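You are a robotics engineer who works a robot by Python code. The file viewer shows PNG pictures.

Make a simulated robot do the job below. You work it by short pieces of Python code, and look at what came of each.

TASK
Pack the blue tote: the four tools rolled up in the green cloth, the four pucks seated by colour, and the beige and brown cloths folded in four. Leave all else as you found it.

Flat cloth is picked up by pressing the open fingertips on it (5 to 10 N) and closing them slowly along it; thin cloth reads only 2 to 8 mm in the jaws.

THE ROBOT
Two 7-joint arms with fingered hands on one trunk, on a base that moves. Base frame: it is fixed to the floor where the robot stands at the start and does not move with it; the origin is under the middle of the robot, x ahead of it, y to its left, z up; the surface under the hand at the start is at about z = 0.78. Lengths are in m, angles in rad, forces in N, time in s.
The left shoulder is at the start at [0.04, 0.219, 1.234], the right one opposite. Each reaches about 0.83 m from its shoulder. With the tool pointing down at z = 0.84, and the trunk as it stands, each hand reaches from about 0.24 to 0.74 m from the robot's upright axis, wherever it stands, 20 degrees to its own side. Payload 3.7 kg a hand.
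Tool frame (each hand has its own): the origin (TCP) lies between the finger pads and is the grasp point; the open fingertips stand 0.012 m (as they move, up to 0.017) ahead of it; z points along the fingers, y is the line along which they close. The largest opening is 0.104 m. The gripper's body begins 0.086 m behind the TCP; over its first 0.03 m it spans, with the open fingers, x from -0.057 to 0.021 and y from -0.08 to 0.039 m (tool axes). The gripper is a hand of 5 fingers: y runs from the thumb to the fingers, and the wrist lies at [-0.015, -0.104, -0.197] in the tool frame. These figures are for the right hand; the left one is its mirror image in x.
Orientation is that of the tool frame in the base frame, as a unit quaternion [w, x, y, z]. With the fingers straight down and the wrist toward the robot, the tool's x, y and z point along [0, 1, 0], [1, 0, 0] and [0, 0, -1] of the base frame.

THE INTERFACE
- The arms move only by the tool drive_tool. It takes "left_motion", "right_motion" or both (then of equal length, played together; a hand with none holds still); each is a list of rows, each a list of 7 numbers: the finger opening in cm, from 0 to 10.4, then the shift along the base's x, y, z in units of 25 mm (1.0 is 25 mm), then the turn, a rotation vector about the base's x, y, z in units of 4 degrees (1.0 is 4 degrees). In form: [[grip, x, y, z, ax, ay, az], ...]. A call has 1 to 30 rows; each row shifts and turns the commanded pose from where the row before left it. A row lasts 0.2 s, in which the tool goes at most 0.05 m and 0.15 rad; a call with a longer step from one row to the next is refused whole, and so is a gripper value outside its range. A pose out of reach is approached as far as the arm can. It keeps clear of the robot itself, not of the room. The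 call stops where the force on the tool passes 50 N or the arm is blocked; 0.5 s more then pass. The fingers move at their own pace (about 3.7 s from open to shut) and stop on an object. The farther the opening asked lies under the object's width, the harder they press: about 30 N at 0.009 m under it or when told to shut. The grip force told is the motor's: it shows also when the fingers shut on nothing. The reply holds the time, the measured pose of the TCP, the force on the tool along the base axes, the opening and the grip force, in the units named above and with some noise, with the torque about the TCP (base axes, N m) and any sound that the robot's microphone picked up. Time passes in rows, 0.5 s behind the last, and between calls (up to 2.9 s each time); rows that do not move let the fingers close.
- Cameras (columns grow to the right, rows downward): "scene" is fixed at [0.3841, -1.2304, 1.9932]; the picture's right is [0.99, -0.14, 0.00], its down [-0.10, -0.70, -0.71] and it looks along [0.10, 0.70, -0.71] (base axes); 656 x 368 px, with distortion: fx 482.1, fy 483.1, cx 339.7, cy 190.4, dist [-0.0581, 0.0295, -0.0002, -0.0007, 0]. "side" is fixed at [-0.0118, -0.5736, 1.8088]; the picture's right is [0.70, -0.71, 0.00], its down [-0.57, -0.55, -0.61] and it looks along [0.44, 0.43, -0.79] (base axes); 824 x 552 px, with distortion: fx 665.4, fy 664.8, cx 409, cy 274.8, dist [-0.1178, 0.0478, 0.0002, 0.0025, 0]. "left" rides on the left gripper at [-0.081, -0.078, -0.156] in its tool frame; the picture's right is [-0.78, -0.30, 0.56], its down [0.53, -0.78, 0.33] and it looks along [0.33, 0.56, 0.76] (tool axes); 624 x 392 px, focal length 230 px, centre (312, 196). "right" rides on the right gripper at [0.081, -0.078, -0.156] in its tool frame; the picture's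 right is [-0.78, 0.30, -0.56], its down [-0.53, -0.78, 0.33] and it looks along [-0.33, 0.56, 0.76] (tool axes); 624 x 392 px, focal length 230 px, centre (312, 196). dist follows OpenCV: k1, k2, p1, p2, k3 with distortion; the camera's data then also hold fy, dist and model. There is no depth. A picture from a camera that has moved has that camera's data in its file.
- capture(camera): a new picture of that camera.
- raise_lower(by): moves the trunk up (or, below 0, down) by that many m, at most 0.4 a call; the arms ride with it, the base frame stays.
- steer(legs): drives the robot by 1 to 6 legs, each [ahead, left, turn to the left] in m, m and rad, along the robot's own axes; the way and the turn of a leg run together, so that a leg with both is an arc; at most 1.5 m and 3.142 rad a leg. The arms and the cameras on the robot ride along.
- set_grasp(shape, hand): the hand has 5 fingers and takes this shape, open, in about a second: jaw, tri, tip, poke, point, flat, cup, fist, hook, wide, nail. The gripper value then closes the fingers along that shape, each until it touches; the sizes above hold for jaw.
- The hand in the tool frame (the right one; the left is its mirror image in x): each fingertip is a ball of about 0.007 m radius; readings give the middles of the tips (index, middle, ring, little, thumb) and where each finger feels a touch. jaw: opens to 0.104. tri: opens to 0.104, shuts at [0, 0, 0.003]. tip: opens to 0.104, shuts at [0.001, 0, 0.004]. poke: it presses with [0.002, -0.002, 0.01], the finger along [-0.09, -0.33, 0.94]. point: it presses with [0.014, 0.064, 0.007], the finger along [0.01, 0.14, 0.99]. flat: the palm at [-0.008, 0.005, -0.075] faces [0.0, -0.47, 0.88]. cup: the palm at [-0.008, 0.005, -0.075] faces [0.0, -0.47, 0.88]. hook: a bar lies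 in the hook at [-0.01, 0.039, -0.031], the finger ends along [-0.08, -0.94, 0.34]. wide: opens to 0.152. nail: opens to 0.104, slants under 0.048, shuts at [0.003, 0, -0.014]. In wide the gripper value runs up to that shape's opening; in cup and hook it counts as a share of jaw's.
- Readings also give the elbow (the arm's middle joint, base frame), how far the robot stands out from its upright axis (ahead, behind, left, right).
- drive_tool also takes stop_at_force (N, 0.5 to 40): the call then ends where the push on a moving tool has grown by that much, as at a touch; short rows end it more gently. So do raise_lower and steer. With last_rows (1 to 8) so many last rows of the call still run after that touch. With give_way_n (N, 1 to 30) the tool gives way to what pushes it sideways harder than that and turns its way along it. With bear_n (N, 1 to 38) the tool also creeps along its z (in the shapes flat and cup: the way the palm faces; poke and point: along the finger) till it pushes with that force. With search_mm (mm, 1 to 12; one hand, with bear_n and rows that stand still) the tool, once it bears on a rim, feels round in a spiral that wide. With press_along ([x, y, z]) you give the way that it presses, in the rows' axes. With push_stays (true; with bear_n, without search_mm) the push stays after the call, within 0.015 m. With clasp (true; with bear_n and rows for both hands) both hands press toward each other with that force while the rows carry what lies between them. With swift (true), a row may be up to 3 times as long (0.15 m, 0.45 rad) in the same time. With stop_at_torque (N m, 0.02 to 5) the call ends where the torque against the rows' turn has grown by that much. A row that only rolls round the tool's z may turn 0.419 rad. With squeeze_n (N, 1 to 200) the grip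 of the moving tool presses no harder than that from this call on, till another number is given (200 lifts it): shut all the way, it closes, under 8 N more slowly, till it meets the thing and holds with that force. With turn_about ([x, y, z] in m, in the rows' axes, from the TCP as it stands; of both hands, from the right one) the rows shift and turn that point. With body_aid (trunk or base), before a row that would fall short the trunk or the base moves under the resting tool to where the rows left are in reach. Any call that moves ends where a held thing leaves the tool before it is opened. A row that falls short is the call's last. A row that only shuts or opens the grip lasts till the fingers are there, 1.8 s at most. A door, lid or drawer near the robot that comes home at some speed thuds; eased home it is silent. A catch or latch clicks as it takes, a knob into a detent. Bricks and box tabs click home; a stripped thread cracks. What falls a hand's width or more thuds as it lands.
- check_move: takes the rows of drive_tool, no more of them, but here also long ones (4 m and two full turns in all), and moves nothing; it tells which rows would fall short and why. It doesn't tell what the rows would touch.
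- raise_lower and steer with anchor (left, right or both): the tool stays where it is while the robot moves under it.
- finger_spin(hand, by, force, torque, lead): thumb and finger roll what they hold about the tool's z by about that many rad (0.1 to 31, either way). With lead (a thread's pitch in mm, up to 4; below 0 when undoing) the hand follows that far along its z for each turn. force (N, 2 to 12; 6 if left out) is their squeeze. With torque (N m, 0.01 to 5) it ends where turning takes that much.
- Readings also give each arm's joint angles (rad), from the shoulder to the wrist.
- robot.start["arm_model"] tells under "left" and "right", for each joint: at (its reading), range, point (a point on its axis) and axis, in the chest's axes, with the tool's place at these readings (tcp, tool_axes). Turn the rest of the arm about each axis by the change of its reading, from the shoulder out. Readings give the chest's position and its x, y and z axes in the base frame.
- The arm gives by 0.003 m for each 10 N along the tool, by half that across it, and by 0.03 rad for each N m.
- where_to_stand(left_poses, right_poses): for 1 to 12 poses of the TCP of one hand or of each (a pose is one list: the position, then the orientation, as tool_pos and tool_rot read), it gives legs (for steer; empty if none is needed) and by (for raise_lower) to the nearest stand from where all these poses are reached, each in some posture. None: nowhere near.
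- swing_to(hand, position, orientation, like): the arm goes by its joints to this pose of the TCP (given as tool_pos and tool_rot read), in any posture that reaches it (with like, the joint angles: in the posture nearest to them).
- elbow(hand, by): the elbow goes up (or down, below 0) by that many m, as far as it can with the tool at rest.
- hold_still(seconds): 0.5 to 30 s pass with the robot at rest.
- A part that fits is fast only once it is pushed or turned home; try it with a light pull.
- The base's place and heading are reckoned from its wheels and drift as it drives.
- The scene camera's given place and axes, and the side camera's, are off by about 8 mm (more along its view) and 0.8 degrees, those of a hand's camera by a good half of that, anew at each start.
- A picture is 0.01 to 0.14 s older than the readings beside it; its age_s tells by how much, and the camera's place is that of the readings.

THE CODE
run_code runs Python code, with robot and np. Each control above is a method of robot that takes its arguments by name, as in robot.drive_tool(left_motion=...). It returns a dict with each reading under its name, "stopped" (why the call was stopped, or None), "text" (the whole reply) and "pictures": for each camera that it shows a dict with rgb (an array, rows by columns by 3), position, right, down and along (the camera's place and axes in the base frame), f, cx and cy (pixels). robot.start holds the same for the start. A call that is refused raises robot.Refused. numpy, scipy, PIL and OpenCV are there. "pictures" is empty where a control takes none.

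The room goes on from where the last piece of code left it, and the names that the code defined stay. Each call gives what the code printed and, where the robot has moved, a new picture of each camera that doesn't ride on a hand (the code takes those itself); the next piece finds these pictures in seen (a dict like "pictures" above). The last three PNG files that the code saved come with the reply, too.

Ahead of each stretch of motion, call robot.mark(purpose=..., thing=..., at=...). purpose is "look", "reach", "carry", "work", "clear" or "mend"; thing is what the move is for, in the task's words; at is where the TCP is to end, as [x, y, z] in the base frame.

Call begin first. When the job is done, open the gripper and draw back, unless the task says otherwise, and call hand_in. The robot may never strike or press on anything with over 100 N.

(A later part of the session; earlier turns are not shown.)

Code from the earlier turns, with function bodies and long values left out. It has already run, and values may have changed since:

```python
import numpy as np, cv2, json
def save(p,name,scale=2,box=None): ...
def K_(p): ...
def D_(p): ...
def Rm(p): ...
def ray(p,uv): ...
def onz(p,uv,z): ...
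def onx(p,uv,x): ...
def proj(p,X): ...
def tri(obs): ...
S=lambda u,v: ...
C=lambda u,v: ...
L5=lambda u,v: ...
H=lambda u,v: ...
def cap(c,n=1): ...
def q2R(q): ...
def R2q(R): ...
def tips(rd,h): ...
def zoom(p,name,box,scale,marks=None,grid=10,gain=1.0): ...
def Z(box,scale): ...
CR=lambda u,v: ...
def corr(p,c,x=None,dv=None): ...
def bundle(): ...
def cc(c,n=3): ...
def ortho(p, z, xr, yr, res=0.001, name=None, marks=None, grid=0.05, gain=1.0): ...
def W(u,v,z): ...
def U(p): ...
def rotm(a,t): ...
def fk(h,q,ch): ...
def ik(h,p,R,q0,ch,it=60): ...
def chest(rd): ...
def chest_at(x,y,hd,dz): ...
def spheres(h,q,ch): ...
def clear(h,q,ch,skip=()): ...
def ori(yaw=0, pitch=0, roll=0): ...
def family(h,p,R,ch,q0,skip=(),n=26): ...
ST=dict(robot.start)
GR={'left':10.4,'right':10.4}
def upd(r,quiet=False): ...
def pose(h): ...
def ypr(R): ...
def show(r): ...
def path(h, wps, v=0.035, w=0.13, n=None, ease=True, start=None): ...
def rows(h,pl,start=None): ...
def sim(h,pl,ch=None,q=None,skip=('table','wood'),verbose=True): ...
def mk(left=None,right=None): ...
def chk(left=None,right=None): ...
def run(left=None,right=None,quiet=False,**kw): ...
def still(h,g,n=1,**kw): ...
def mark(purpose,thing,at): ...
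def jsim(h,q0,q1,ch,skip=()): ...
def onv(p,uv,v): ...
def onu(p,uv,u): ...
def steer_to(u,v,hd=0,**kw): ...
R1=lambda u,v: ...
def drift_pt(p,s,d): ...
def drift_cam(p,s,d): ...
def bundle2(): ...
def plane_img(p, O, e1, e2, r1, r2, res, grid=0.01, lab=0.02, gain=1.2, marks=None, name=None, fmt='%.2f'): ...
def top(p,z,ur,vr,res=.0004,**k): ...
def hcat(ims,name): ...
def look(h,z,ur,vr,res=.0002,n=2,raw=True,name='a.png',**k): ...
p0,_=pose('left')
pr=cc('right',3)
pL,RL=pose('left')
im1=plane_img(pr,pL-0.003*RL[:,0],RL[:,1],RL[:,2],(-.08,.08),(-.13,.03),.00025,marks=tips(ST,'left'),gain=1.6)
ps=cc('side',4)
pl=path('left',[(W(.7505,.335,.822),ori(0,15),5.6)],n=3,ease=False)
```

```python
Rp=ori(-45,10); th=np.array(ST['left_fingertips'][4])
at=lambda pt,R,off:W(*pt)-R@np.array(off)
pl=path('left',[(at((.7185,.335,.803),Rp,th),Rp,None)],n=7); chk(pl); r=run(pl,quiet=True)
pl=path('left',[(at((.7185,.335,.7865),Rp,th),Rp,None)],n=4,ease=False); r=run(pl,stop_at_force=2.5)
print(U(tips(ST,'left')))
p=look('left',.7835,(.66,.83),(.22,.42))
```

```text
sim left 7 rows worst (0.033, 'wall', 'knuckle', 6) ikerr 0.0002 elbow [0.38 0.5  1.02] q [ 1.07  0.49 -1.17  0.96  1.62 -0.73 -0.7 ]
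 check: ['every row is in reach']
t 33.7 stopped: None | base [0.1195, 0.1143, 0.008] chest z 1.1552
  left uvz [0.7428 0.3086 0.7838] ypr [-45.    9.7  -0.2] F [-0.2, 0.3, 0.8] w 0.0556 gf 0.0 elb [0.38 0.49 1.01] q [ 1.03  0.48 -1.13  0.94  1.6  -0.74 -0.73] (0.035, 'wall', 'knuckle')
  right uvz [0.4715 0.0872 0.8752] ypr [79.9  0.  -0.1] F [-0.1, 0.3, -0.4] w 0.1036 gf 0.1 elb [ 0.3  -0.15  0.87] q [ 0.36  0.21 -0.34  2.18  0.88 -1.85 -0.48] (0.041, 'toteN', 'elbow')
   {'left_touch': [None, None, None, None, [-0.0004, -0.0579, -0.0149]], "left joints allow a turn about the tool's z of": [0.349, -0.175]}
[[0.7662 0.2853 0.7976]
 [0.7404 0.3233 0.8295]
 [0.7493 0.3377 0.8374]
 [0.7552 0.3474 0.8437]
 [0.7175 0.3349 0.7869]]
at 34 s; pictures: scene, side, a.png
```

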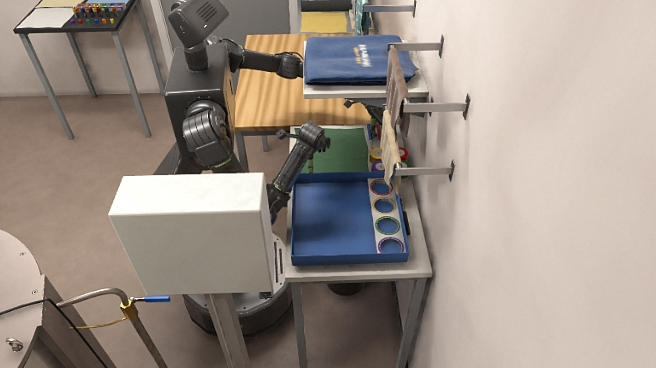

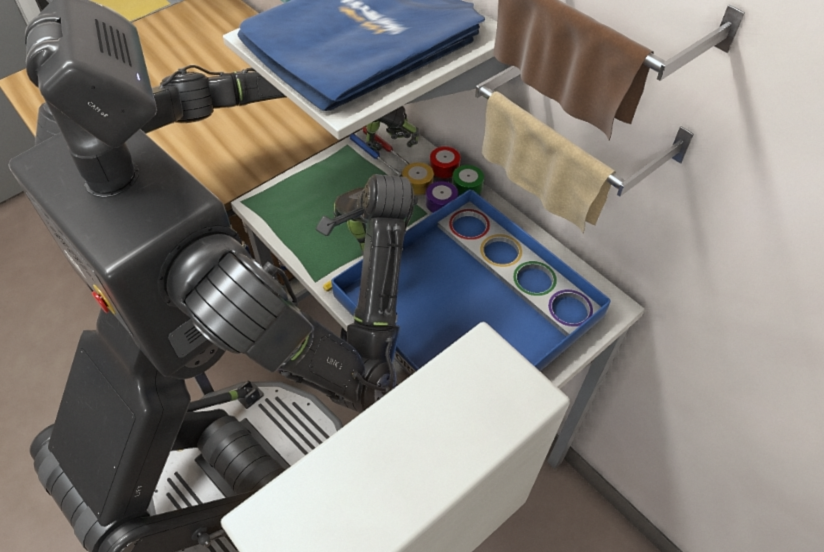

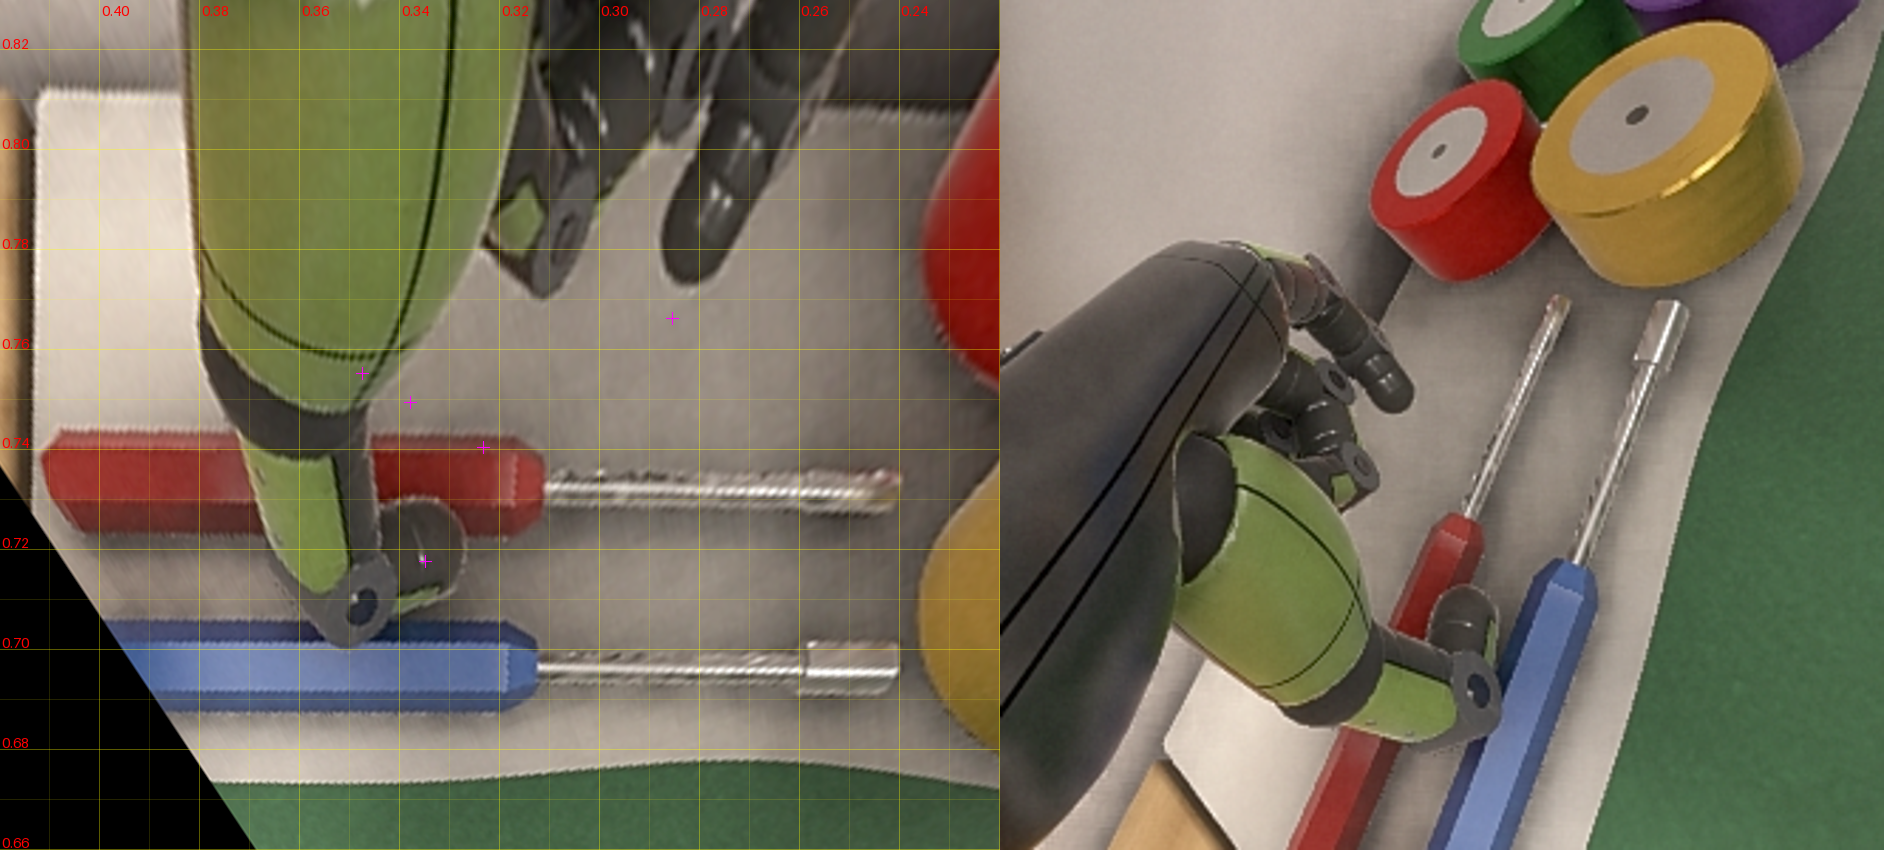

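```python
p0,Rc=pose('left'); pl=path('left',[(p0+W(.004,0,.0012),Rp,None),(p0+W(.024,0,0),Rp,None)],n=5,ease=False); r=run(pl,stop_at_force=4)
p=look('left',.7835,(.66,.83),(.22,.42))
```

```text
t 35.0 stopped: None | base [0.1195, 0.1143, 0.008] chest z 1.1552
  left uvz [0.7666 0.3075 0.7834] ypr [-45.  10.  -0.] F [-0.2, -0.4, 0.1] w 0.056 gf 0.1 elb [0.39 0.46 1.02] q [ 1.07  0.37 -1.08  0.74  1.65 -0.77 -0.87] (0.012, 'wall', 'knuckle')
  right uvz [0.4717 0.0871 0.8751] ypr [79.9  0.  -0.1] F [0.1, 0.1, -0.5] w 0.1036 gf 0.1 elb [ 0.3  -0.15  0.87] q [ 0.36  0.21 -0.34  2.18  0.88 -1.85 -0.48] (0.04, 'toteN', 'elbow')
   {"left joints allow a turn about the tool's z of": [0.175, -0.175]}
at 35 s; pictures: scene, side, a.png
```

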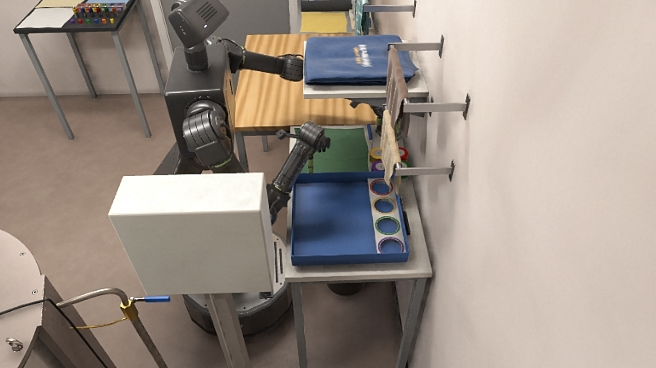

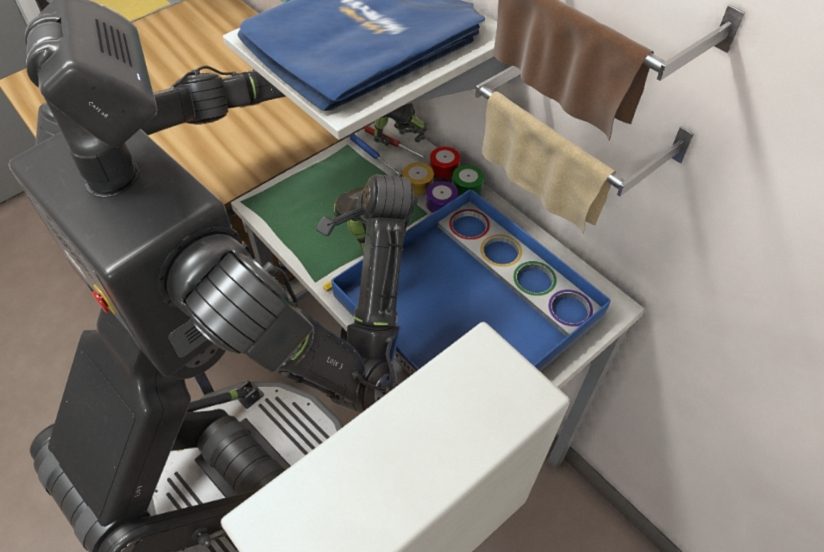

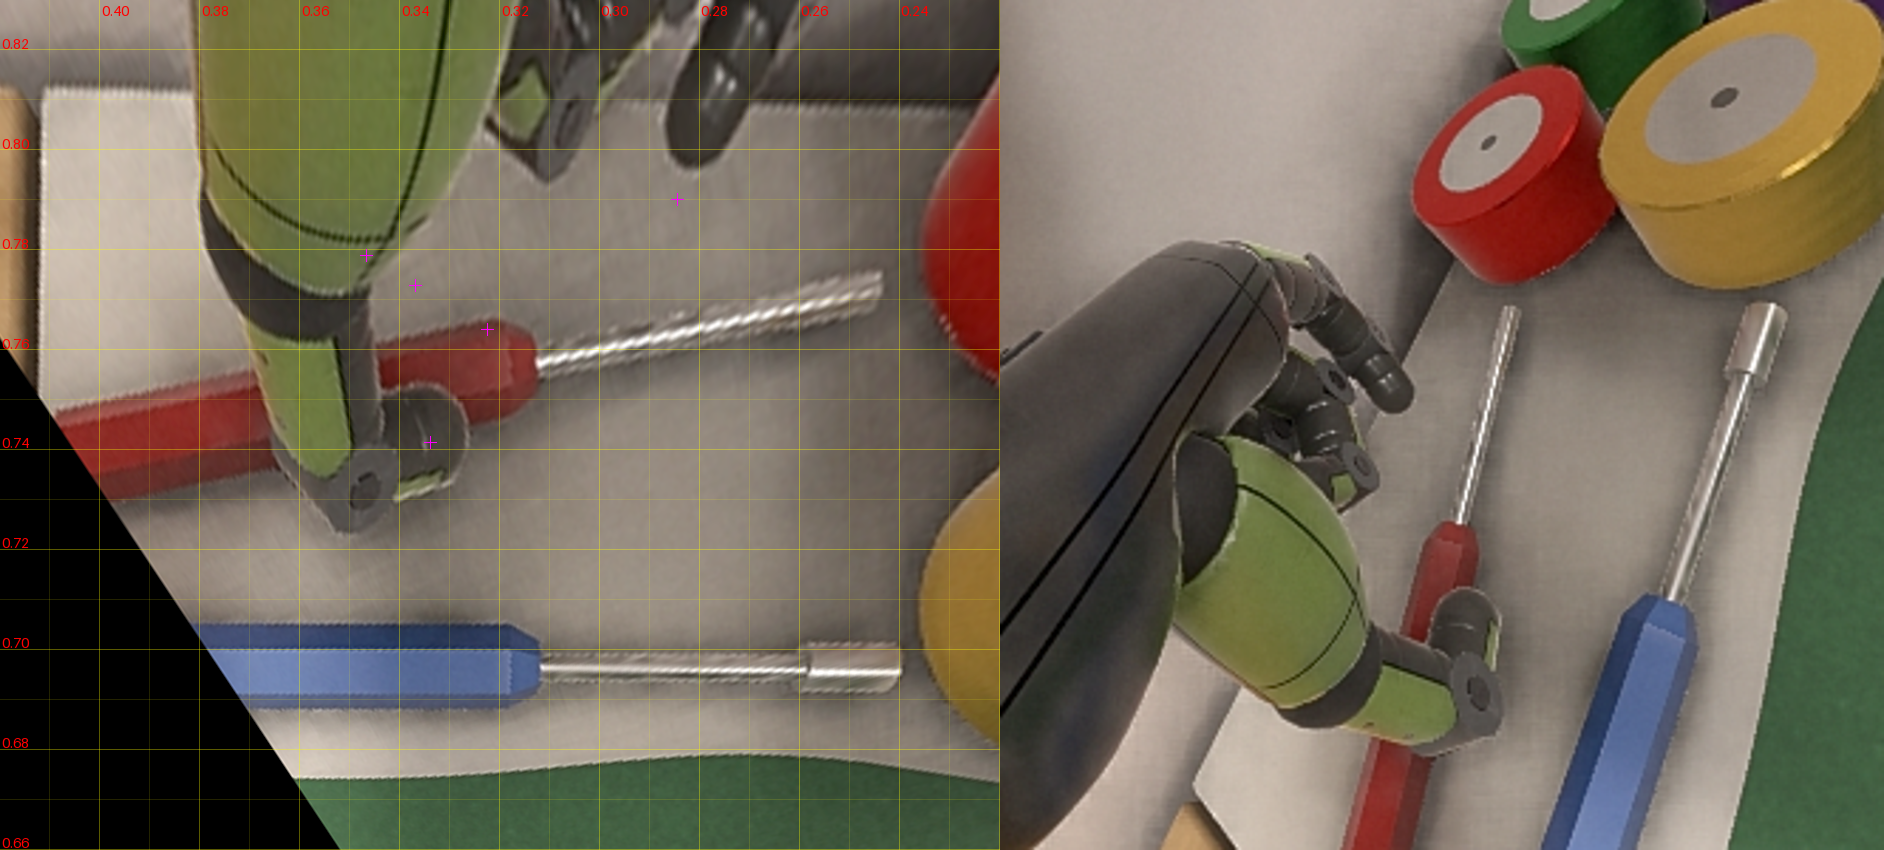

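```python
Rr=ori(11.7,0); mark('reach','red tool',W(.754,.343,.771))
pl=path('left',[(W(.758,.32,.798),ori(-25,6),2.6),(W(.754,.343,.793),Rr,2.6)],n=10); chk(pl); r=run(pl)
p=look('left',.7835,(.66,.83),(.22,.42)); print(p['read']['text'][:100], ST['left_fingertips'])
```

```text
sim left 10 rows worst (0.011, 'wall', 'knuckle', 0) ikerr 0.0001 elbow [0.4  0.48 1.04] q [ 1.14  0.43 -1.33  1.1   0.68 -1.01  0.96]
 check: ['every row is in reach']
t 37.5 stopped: None | base [0.1195, 0.1143, 0.008] chest z 1.1558
  left uvz [0.7543 0.3434 0.7934] ypr [11.7  0.2  0.2] F [-1.0, -1.4, -0.5] w 0.0264 gf 0.1 elb [0.39 0.48 1.03] q [ 1.12  0.44 -1.3   1.12  0.65 -1.03  0.95] (0.031, 'wall', 'knuckle')
  right uvz [0.4715 0.0872 0.8752] ypr [79.9  0.  -0.1] F [0.3, 0.3, -0.3] w 0.1036 gf 0.0 elb [ 0.3  -0.15  0.87] q [ 0.35  0.21 -0.34  2.17  0.88 -1.85 -0.48] (0.041, 'toteN', 'elbow')
   {"left joints allow a turn about the tool's z of": [1.222, -1.047]}
taken [[-0.0026, 0.0211, -0.0141], [0.0086, -0.0042, -0.0471], [0.0251, -0.0067, -0.0556], [0.0361, -0.0083, -0.0623], [-0.0021, -0.0196, -0.0147]]
at 37 s; pictures: scene, side, a.png
```

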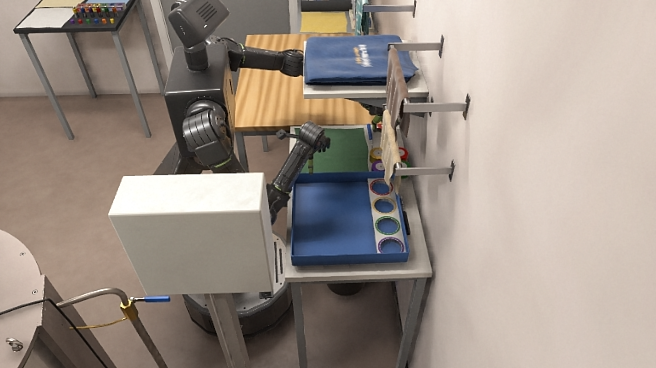

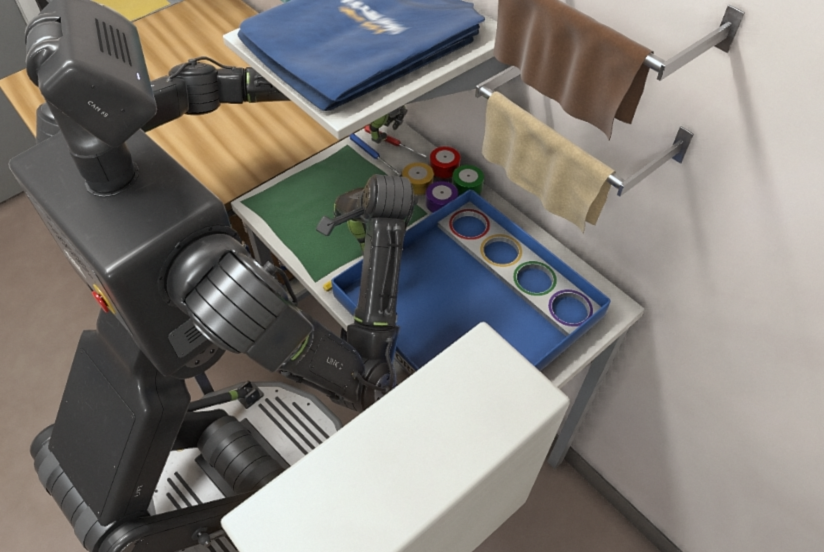

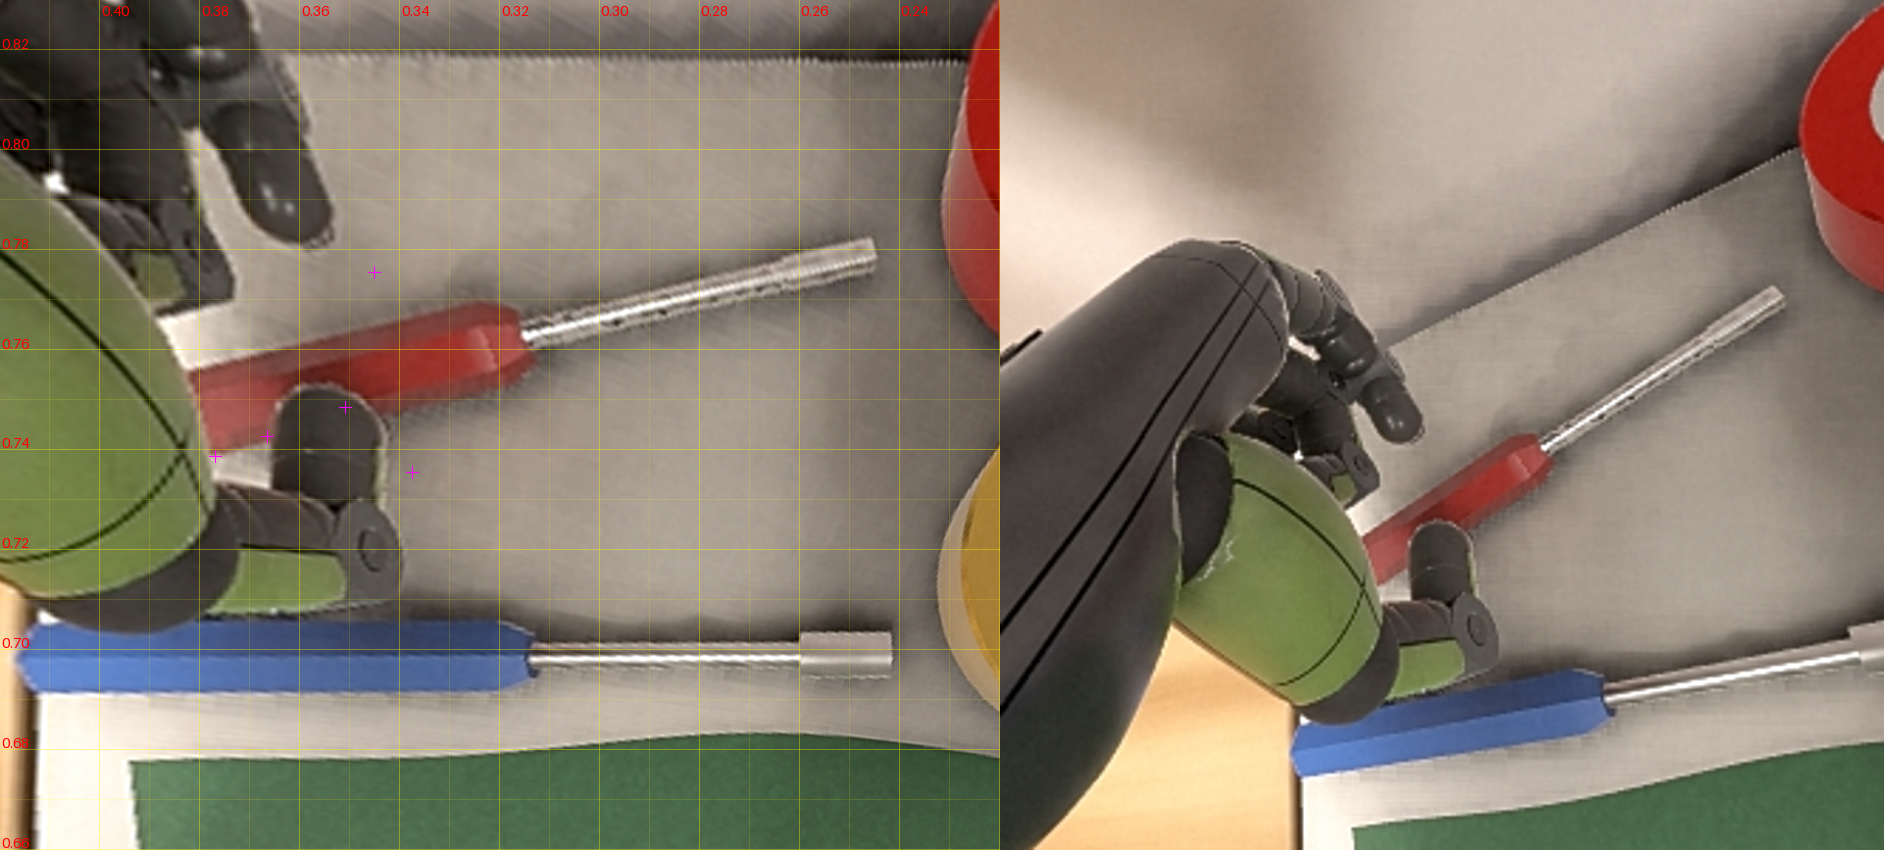

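```python
pl=path('left',[(W(.7555,.344,.7745),Rr,2.6)],n=3,ease=False); r=run(pl,quiet=True,stop_at_force=4); print(r['stopped'])
r=still('left',2.6,3,bear_n=3)
r=still('left',0,1,bear_n=3,squeeze_n=5); print(ST['left_fingertips'])
p=look('left',.7835,(.66,.83),(.22,.42))
```

```text
None
t 39.8 stopped: None | base [0.1195, 0.1143, 0.008] chest z 1.1558
  left uvz [0.755  0.3448 0.7696] ypr [11.5  0.1  0.2] F [0.3, 0.4, 0.2] w 0.0264 gf 0.1 elb [0.39 0.47 1.02] q [ 1.09  0.41 -1.3   1.05  0.63 -0.97  0.94] (0.031, 'wall', 'knuckle')
  right uvz [0.4716 0.0871 0.8751] ypr [79.9  0.  -0.1] F [0.1, 0.2, -0.2] w 0.1036 gf 0.0 elb [ 0.3  -0.15  0.87] q [ 0.35  0.21 -0.34  2.17  0.88 -1.85 -0.48] (0.041, 'toteN', 'elbow')
   {'left_mean force': [0.21, 0.38, -0.15], 'right_mean force': [0.13, 0.21, -0.16], "left joints allow a turn about the tool's z of": [1.047, -1.047]}
t 41.7 stopped: None | base [0.1195, 0.1143, 0.008] chest z 1.1559
  left uvz [0.7553 0.3441 0.769 ] ypr [11.5  0.2  0.2] F [-0.6, 0.2, 3.7] w 0.0116 gf 4.9 elb [0.39 0.47 1.02] q [ 1.09  0.41 -1.3   1.05  0.63 -0.96  0.94] (0.03, 'wall', 'knuckle')
  right uvz [0.4714 0.087  0.8751] ypr [79.9  0.  -0.1] F [-0.1, 0.3, -0.5] w 0.1036 gf 0.1 elb [ 0.3  -0.15  0.87] q [ 0.35  0.21 -0.34  2.17  0.88 -1.85 -0.48] (0.041, 'toteN', 'elbow')
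   {'left_touch': [[-0.0038, 0.0074, -0.013], None, None, None, [-0.0026, -0.0081, -0.0128]], "left joints allow a turn about the tool's z of": [1.047, -1.047]}
[[-0.0028, 0.0121, -0.0137], [0.0088, -0.0025, -0.056], [0.0244, -0.0055, -0.0634], [0.0364, -0.0066, -0.0689], [-0.003, -0.0141, -0.0162]]
at 42 s; pictures: scene, side, a.png
```

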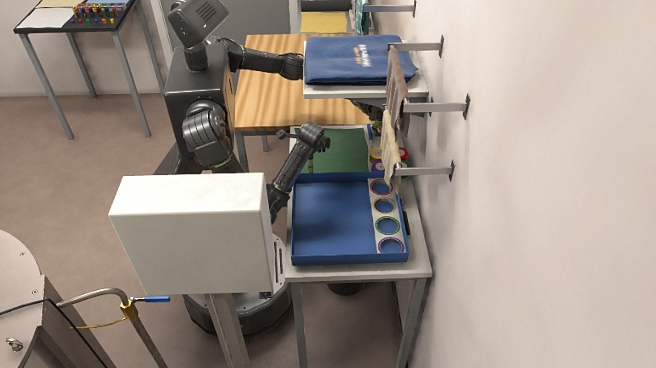

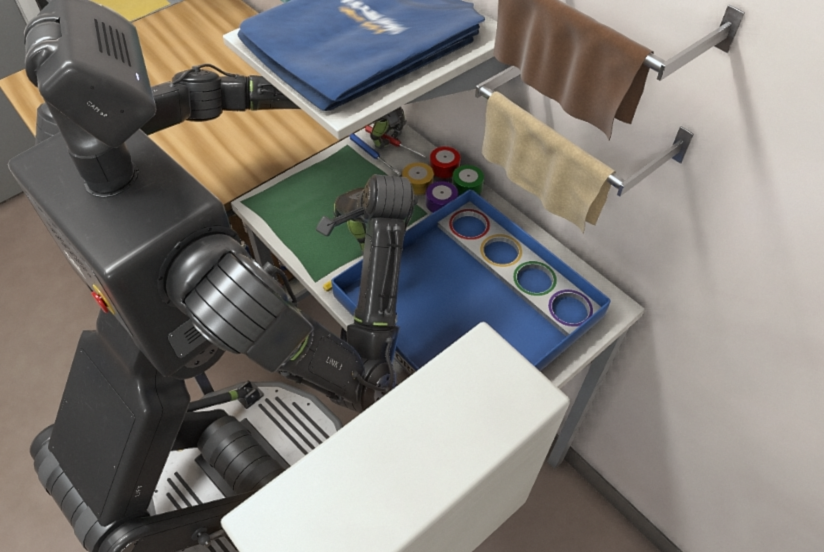

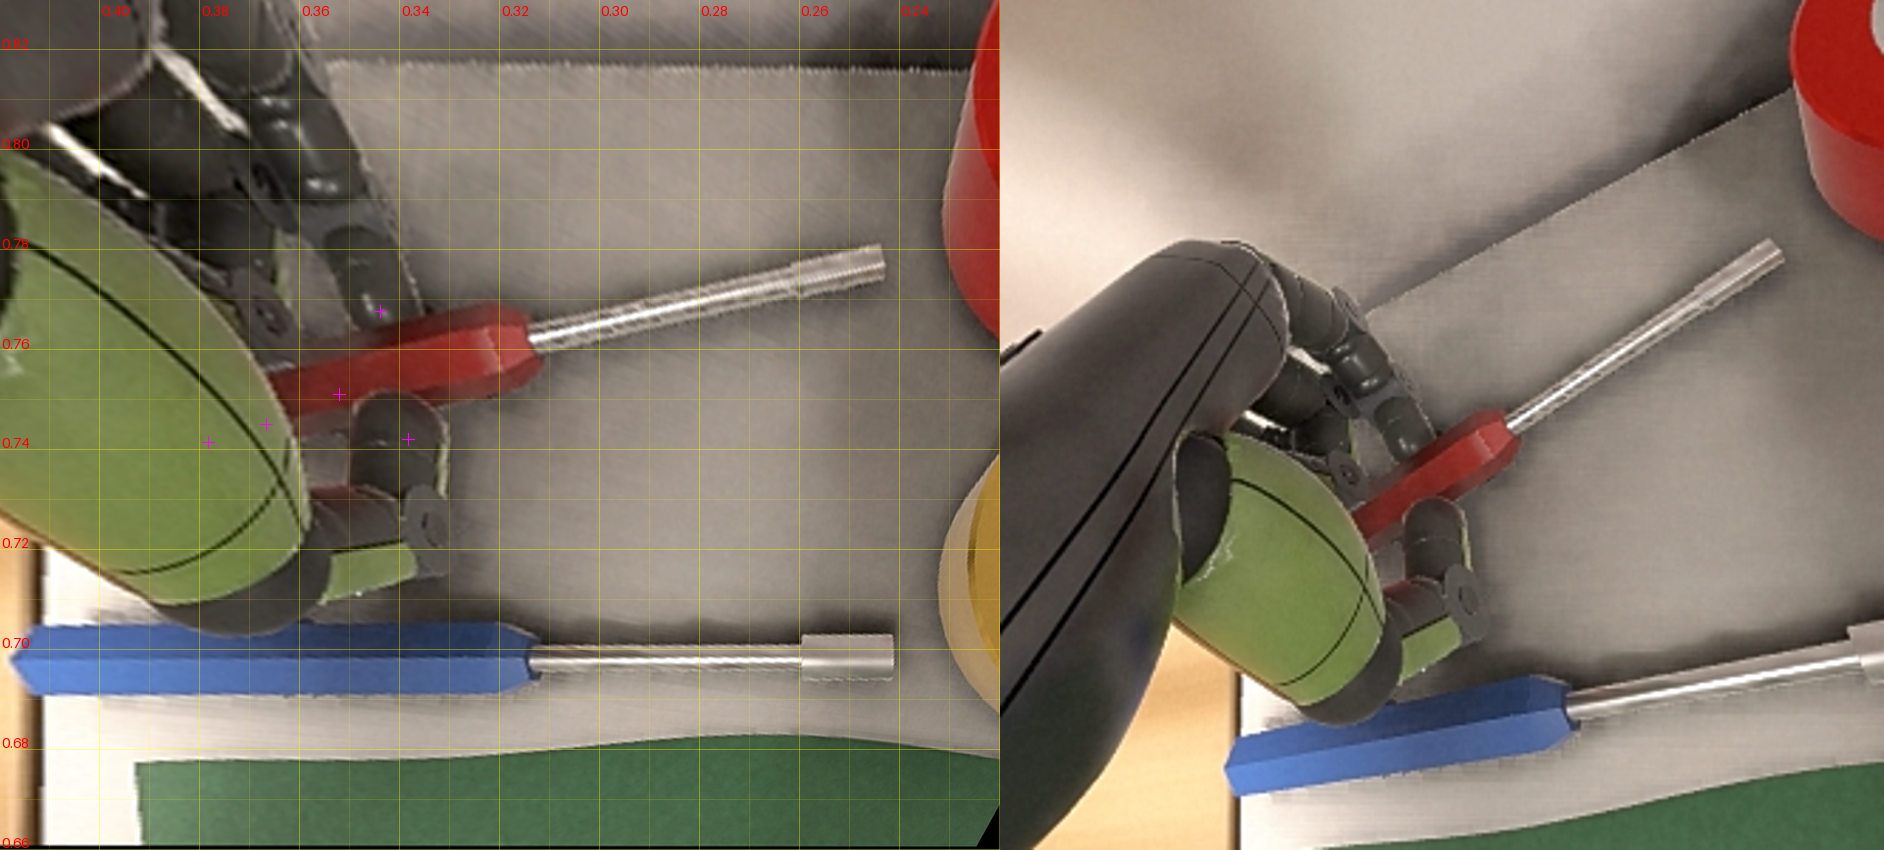

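```python
mark('carry','red tool',W(.519,.29,.775))
r=upd(robot.drive_tool(left_motion=[[0,0,0,.32,0,0,0]]*3)); print(ST['left_fingertips'])
p=look('left',.8075,(.66,.83),(.22,.42))
```

```text
t 42.8 stopped: None | base [0.1195, 0.1143, 0.008] chest z 1.1559
  left uvz [0.7555 0.3442 0.7913] ypr [11.5  0.2  0.2] F [0.1, 0.1, -0.4] w 0.0112 gf 5.3 elb [0.39 0.48 1.03] q [ 1.11  0.43 -1.28  1.1   0.65 -1.02  0.94] (0.03, 'wall', 'knuckle')
  right uvz [0.4716 0.0872 0.8751] ypr [79.9  0.  -0.1] F [0.0, 0.3, -0.5] w 0.1036 gf 0.0 elb [ 0.3  -0.15  0.87] q [ 0.35  0.21 -0.34  2.17  0.88 -1.85 -0.48] (0.041, 'toteN', 'elbow')
   {'left_touch': [[-0.0025, 0.0072, -0.0123], None, None, None, [-0.002, -0.0083, -0.0127]], "left joints allow a turn about the tool's z of": [1.047, -1.047]}
[[-0.0028, 0.0121, -0.0137], [0.0092, -0.0021, -0.0564], [0.0248, -0.0054, -0.0642], [0.0372, -0.0057, -0.0686], [-0.0014, -0.0142, -0.0157]]
at 43 s; pictures: scene, side, a.png
```

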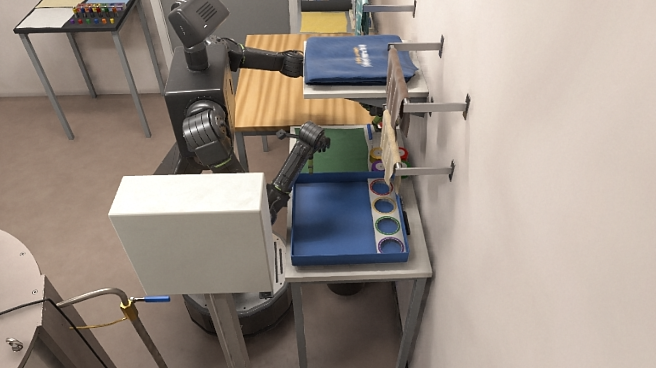

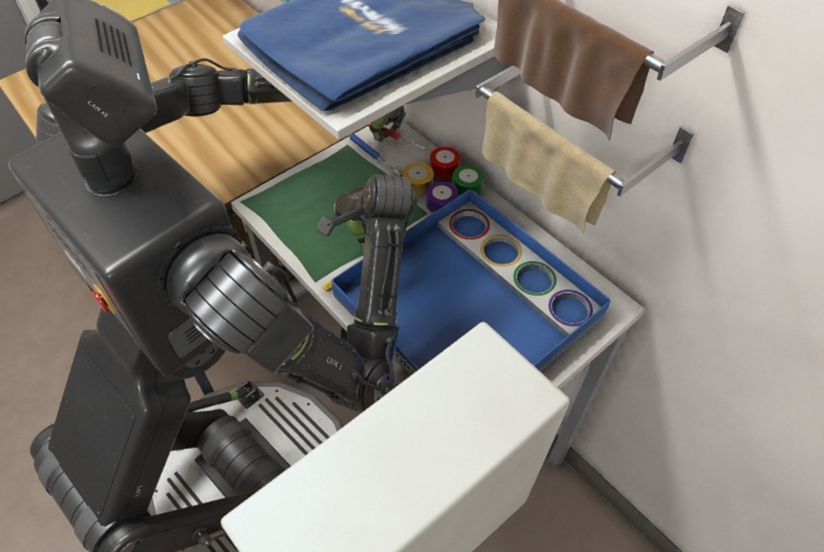

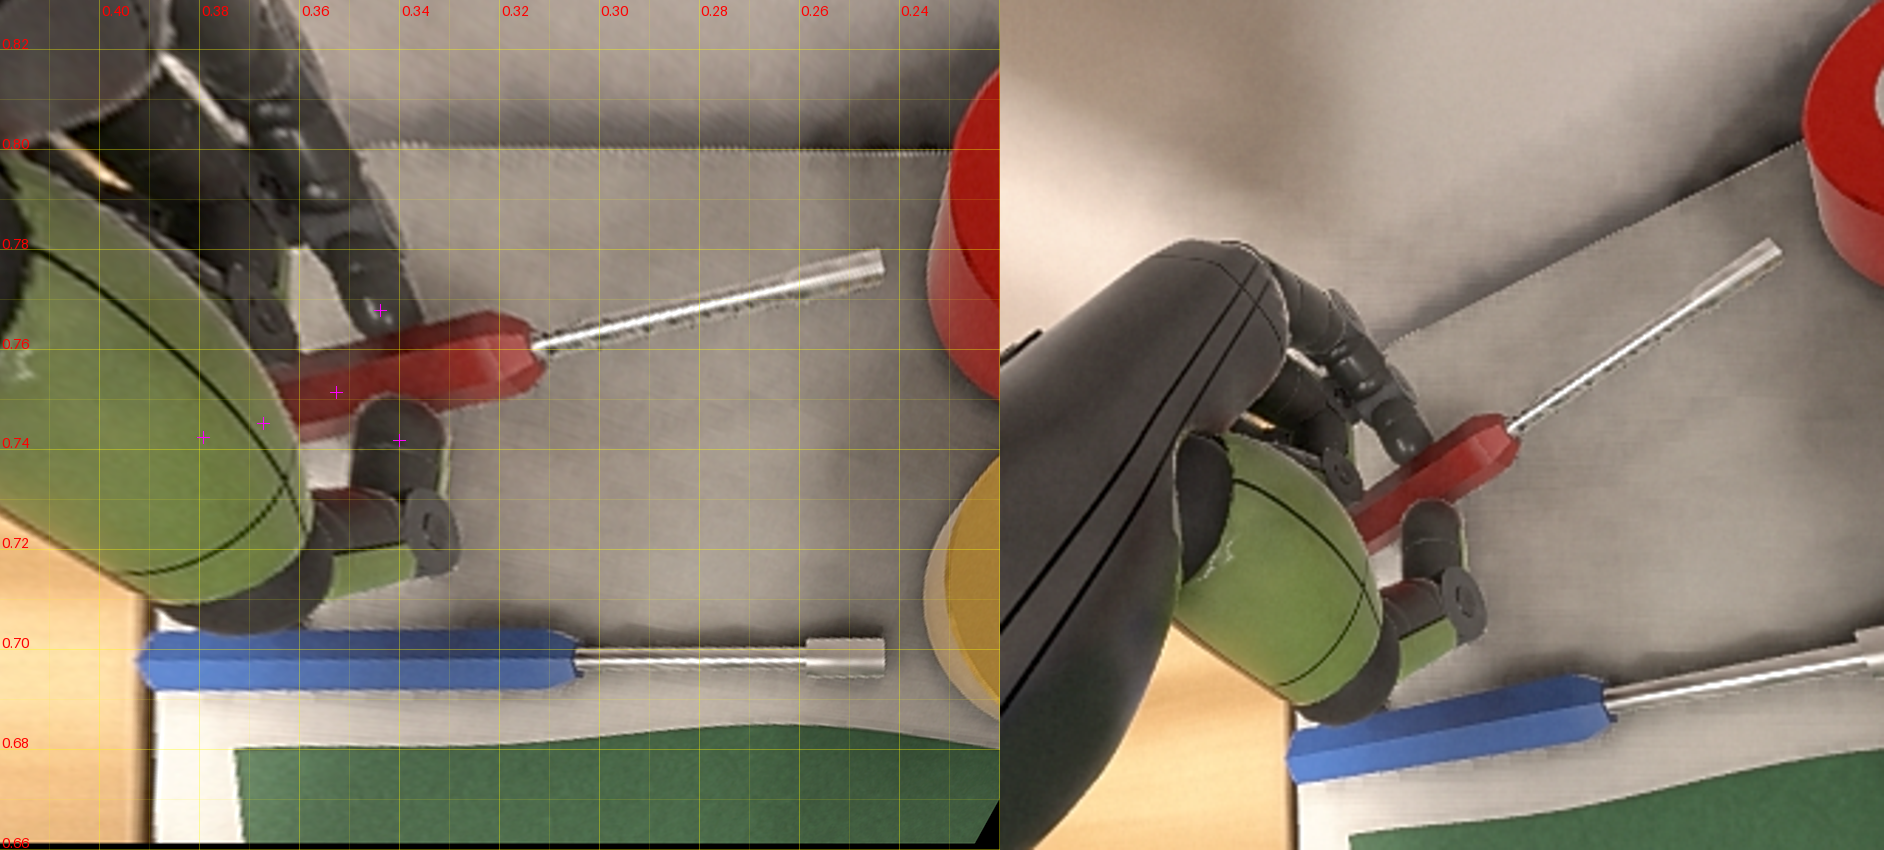

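```python
Rq=ori(-1.2,0); mark('carry','red tool',W(.519,.289,.774))
pl=path('left',[(W(.70,.33,.80),ori(8,0),0),(W(.55,.292,.795),Rq,0),(W(.519,.289,.7745),Rq,0)],n=12); chk(pl); r=run(pl)
p=look('left',.786,(.44,.60),(.16,.38))
```

```text
sim left 12 rows worst (0.033, 'wall', 'knuckle', 0) ikerr 0.0001 elbow [0.29 0.57 1.  ] q [ 0.84  0.81 -1.4   2.1   0.34 -1.28  1.28]
 check: ['every row is in reach']
t 46.4 stopped: None | base [0.1195, 0.1143, 0.008] chest z 1.1558
  left uvz [0.5192 0.2884 0.7748] ypr [-1.1 -0.6 -0.4] F [0.4, 0.6, -0.3] w 0.0112 gf 4.6 elb [0.29 0.57 1.  ] q [ 0.84  0.81 -1.39  2.1   0.36 -1.28  1.28] (0.114, 'shelf', 'wrist')
  right uvz [0.4716 0.0874 0.8752] ypr [79.9  0.  -0.1] F [0.0, 0.3, -0.4] w 0.1036 gf 0.1 elb [ 0.3  -0.15  0.87] q [ 0.35  0.21 -0.34  2.17  0.88 -1.85 -0.48] (0.042, 'toteN', 'elbow')
   {'left_touch': [[-0.0035, 0.0068, -0.0132], None, None, None, [-0.0017, -0.0074, -0.0121]], "left joints allow a turn about the tool's z of": [4.014, -1.745]}
at 46 s; pictures: scene, side, a.png
```

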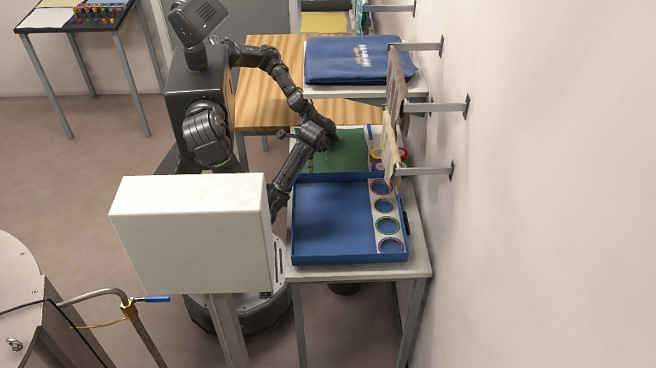

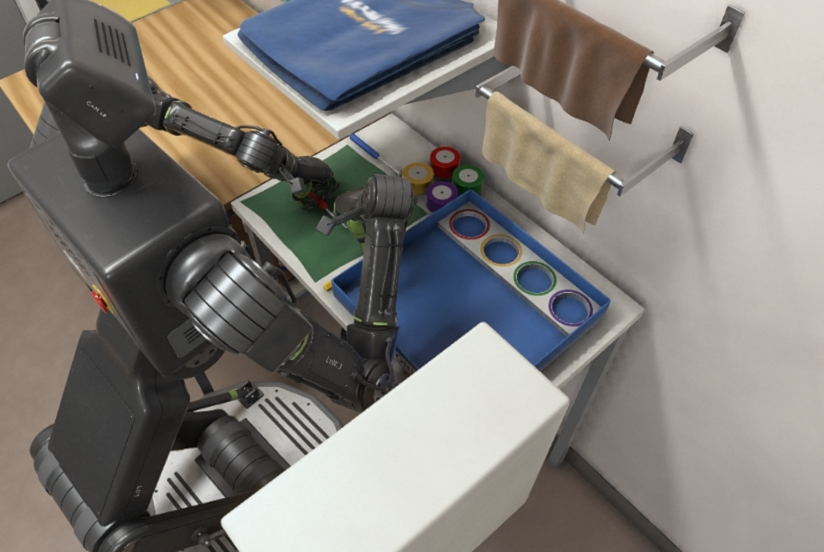

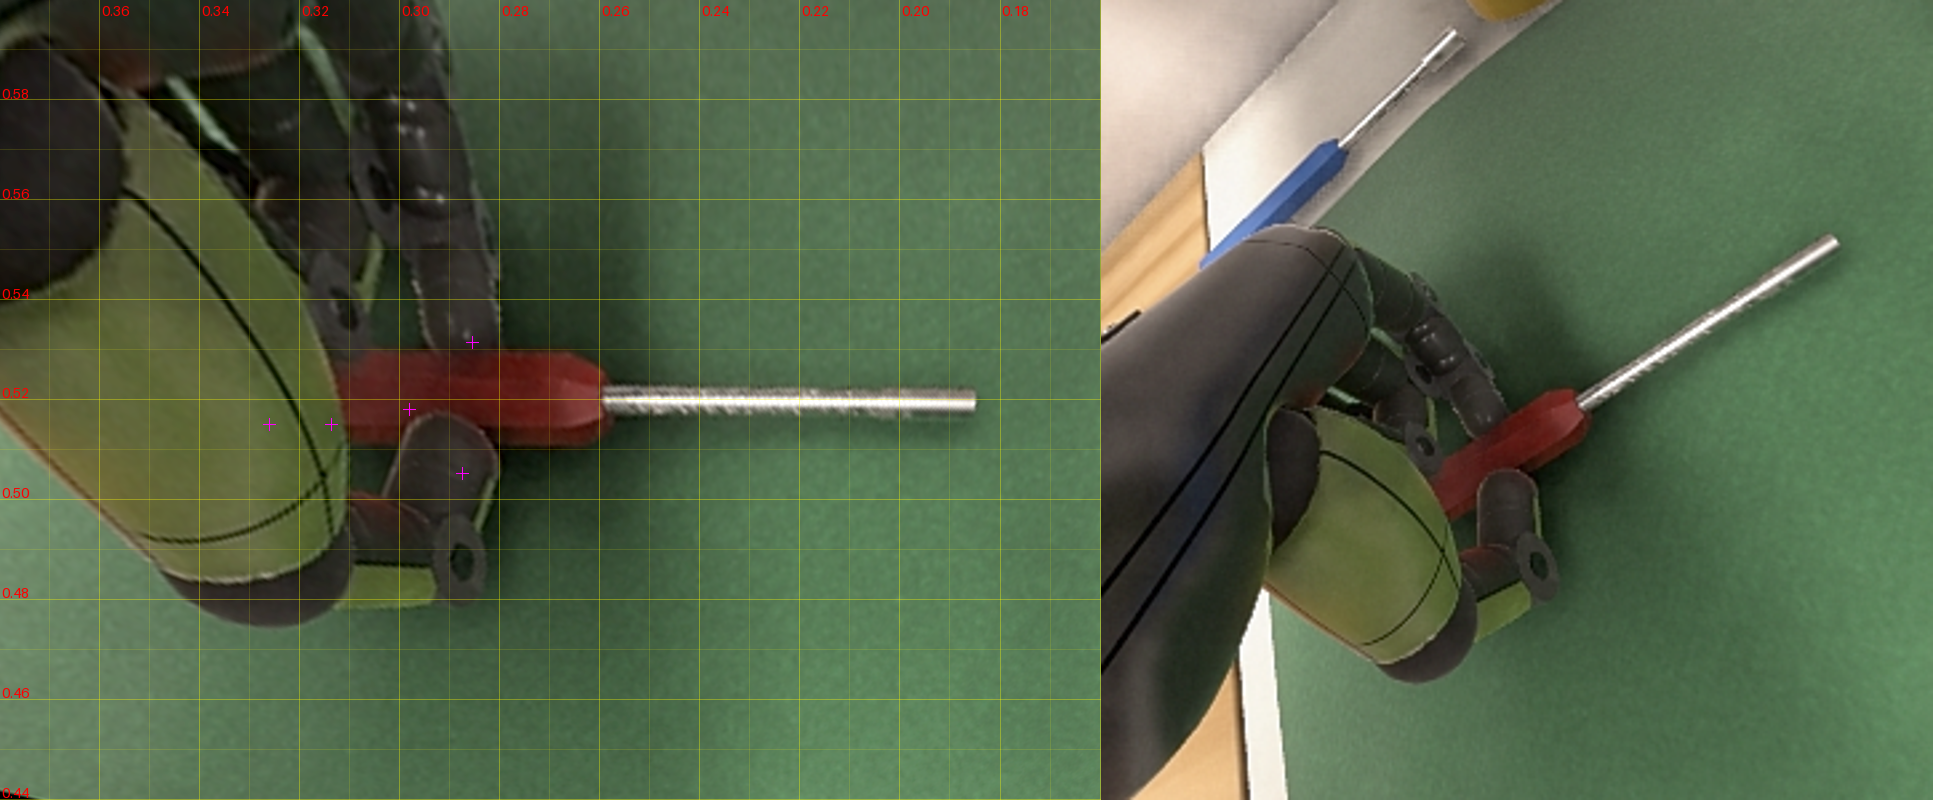

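```python
p0,_=pose('left'); mark('clear','red tool',p0+[0,0,.025])
pl=[(p0+[0,0,-.0015],Rq,0),(p0+[0,0,-.0015],Rq,2.4),(p0+[0,0,-.0015],Rq,2.4),(p0+[0,0,-.0015],Rq,2.4)]; r=run(pl,quiet=True)
mark('reach','blue tool',W(.699,.345,.77))
pl=path('left',[(W(.522,.289,.797),ori(),2.4),(W(.60,.315,.803),ori(),2.4),(W(.699,.345,.793),ori(),2.4)],n=9); r=run(pl)
p=look('left',.7835,(.64,.79),(.22,.42))
```

```text
t 50.7 stopped: None | base [0.1195, 0.1143, 0.008] chest z 1.1553
  left uvz [0.6989 0.3447 0.7931] ypr [-0.2 -0.2  0.2] F [0.2, 0.4, -0.1] w 0.0248 gf 0.0 elb [0.36 0.53 1.03] q [ 1.06  0.62 -1.3   1.42  0.7  -1.    0.84] (0.057, 'brk2', 'wrist')
  right uvz [0.4714 0.0873 0.8752] ypr [79.9  0.  -0.1] F [0.1, 0.4, -0.5] w 0.1036 gf 0.1 elb [ 0.3  -0.15  0.87] q [ 0.36  0.21 -0.34  2.17  0.88 -1.85 -0.48] (0.041, 'toteN', 'elbow')
   {"left joints allow a turn about the tool's z of": [1.396, -1.745]}
at 51 s; pictures: scene, side, a.png
```

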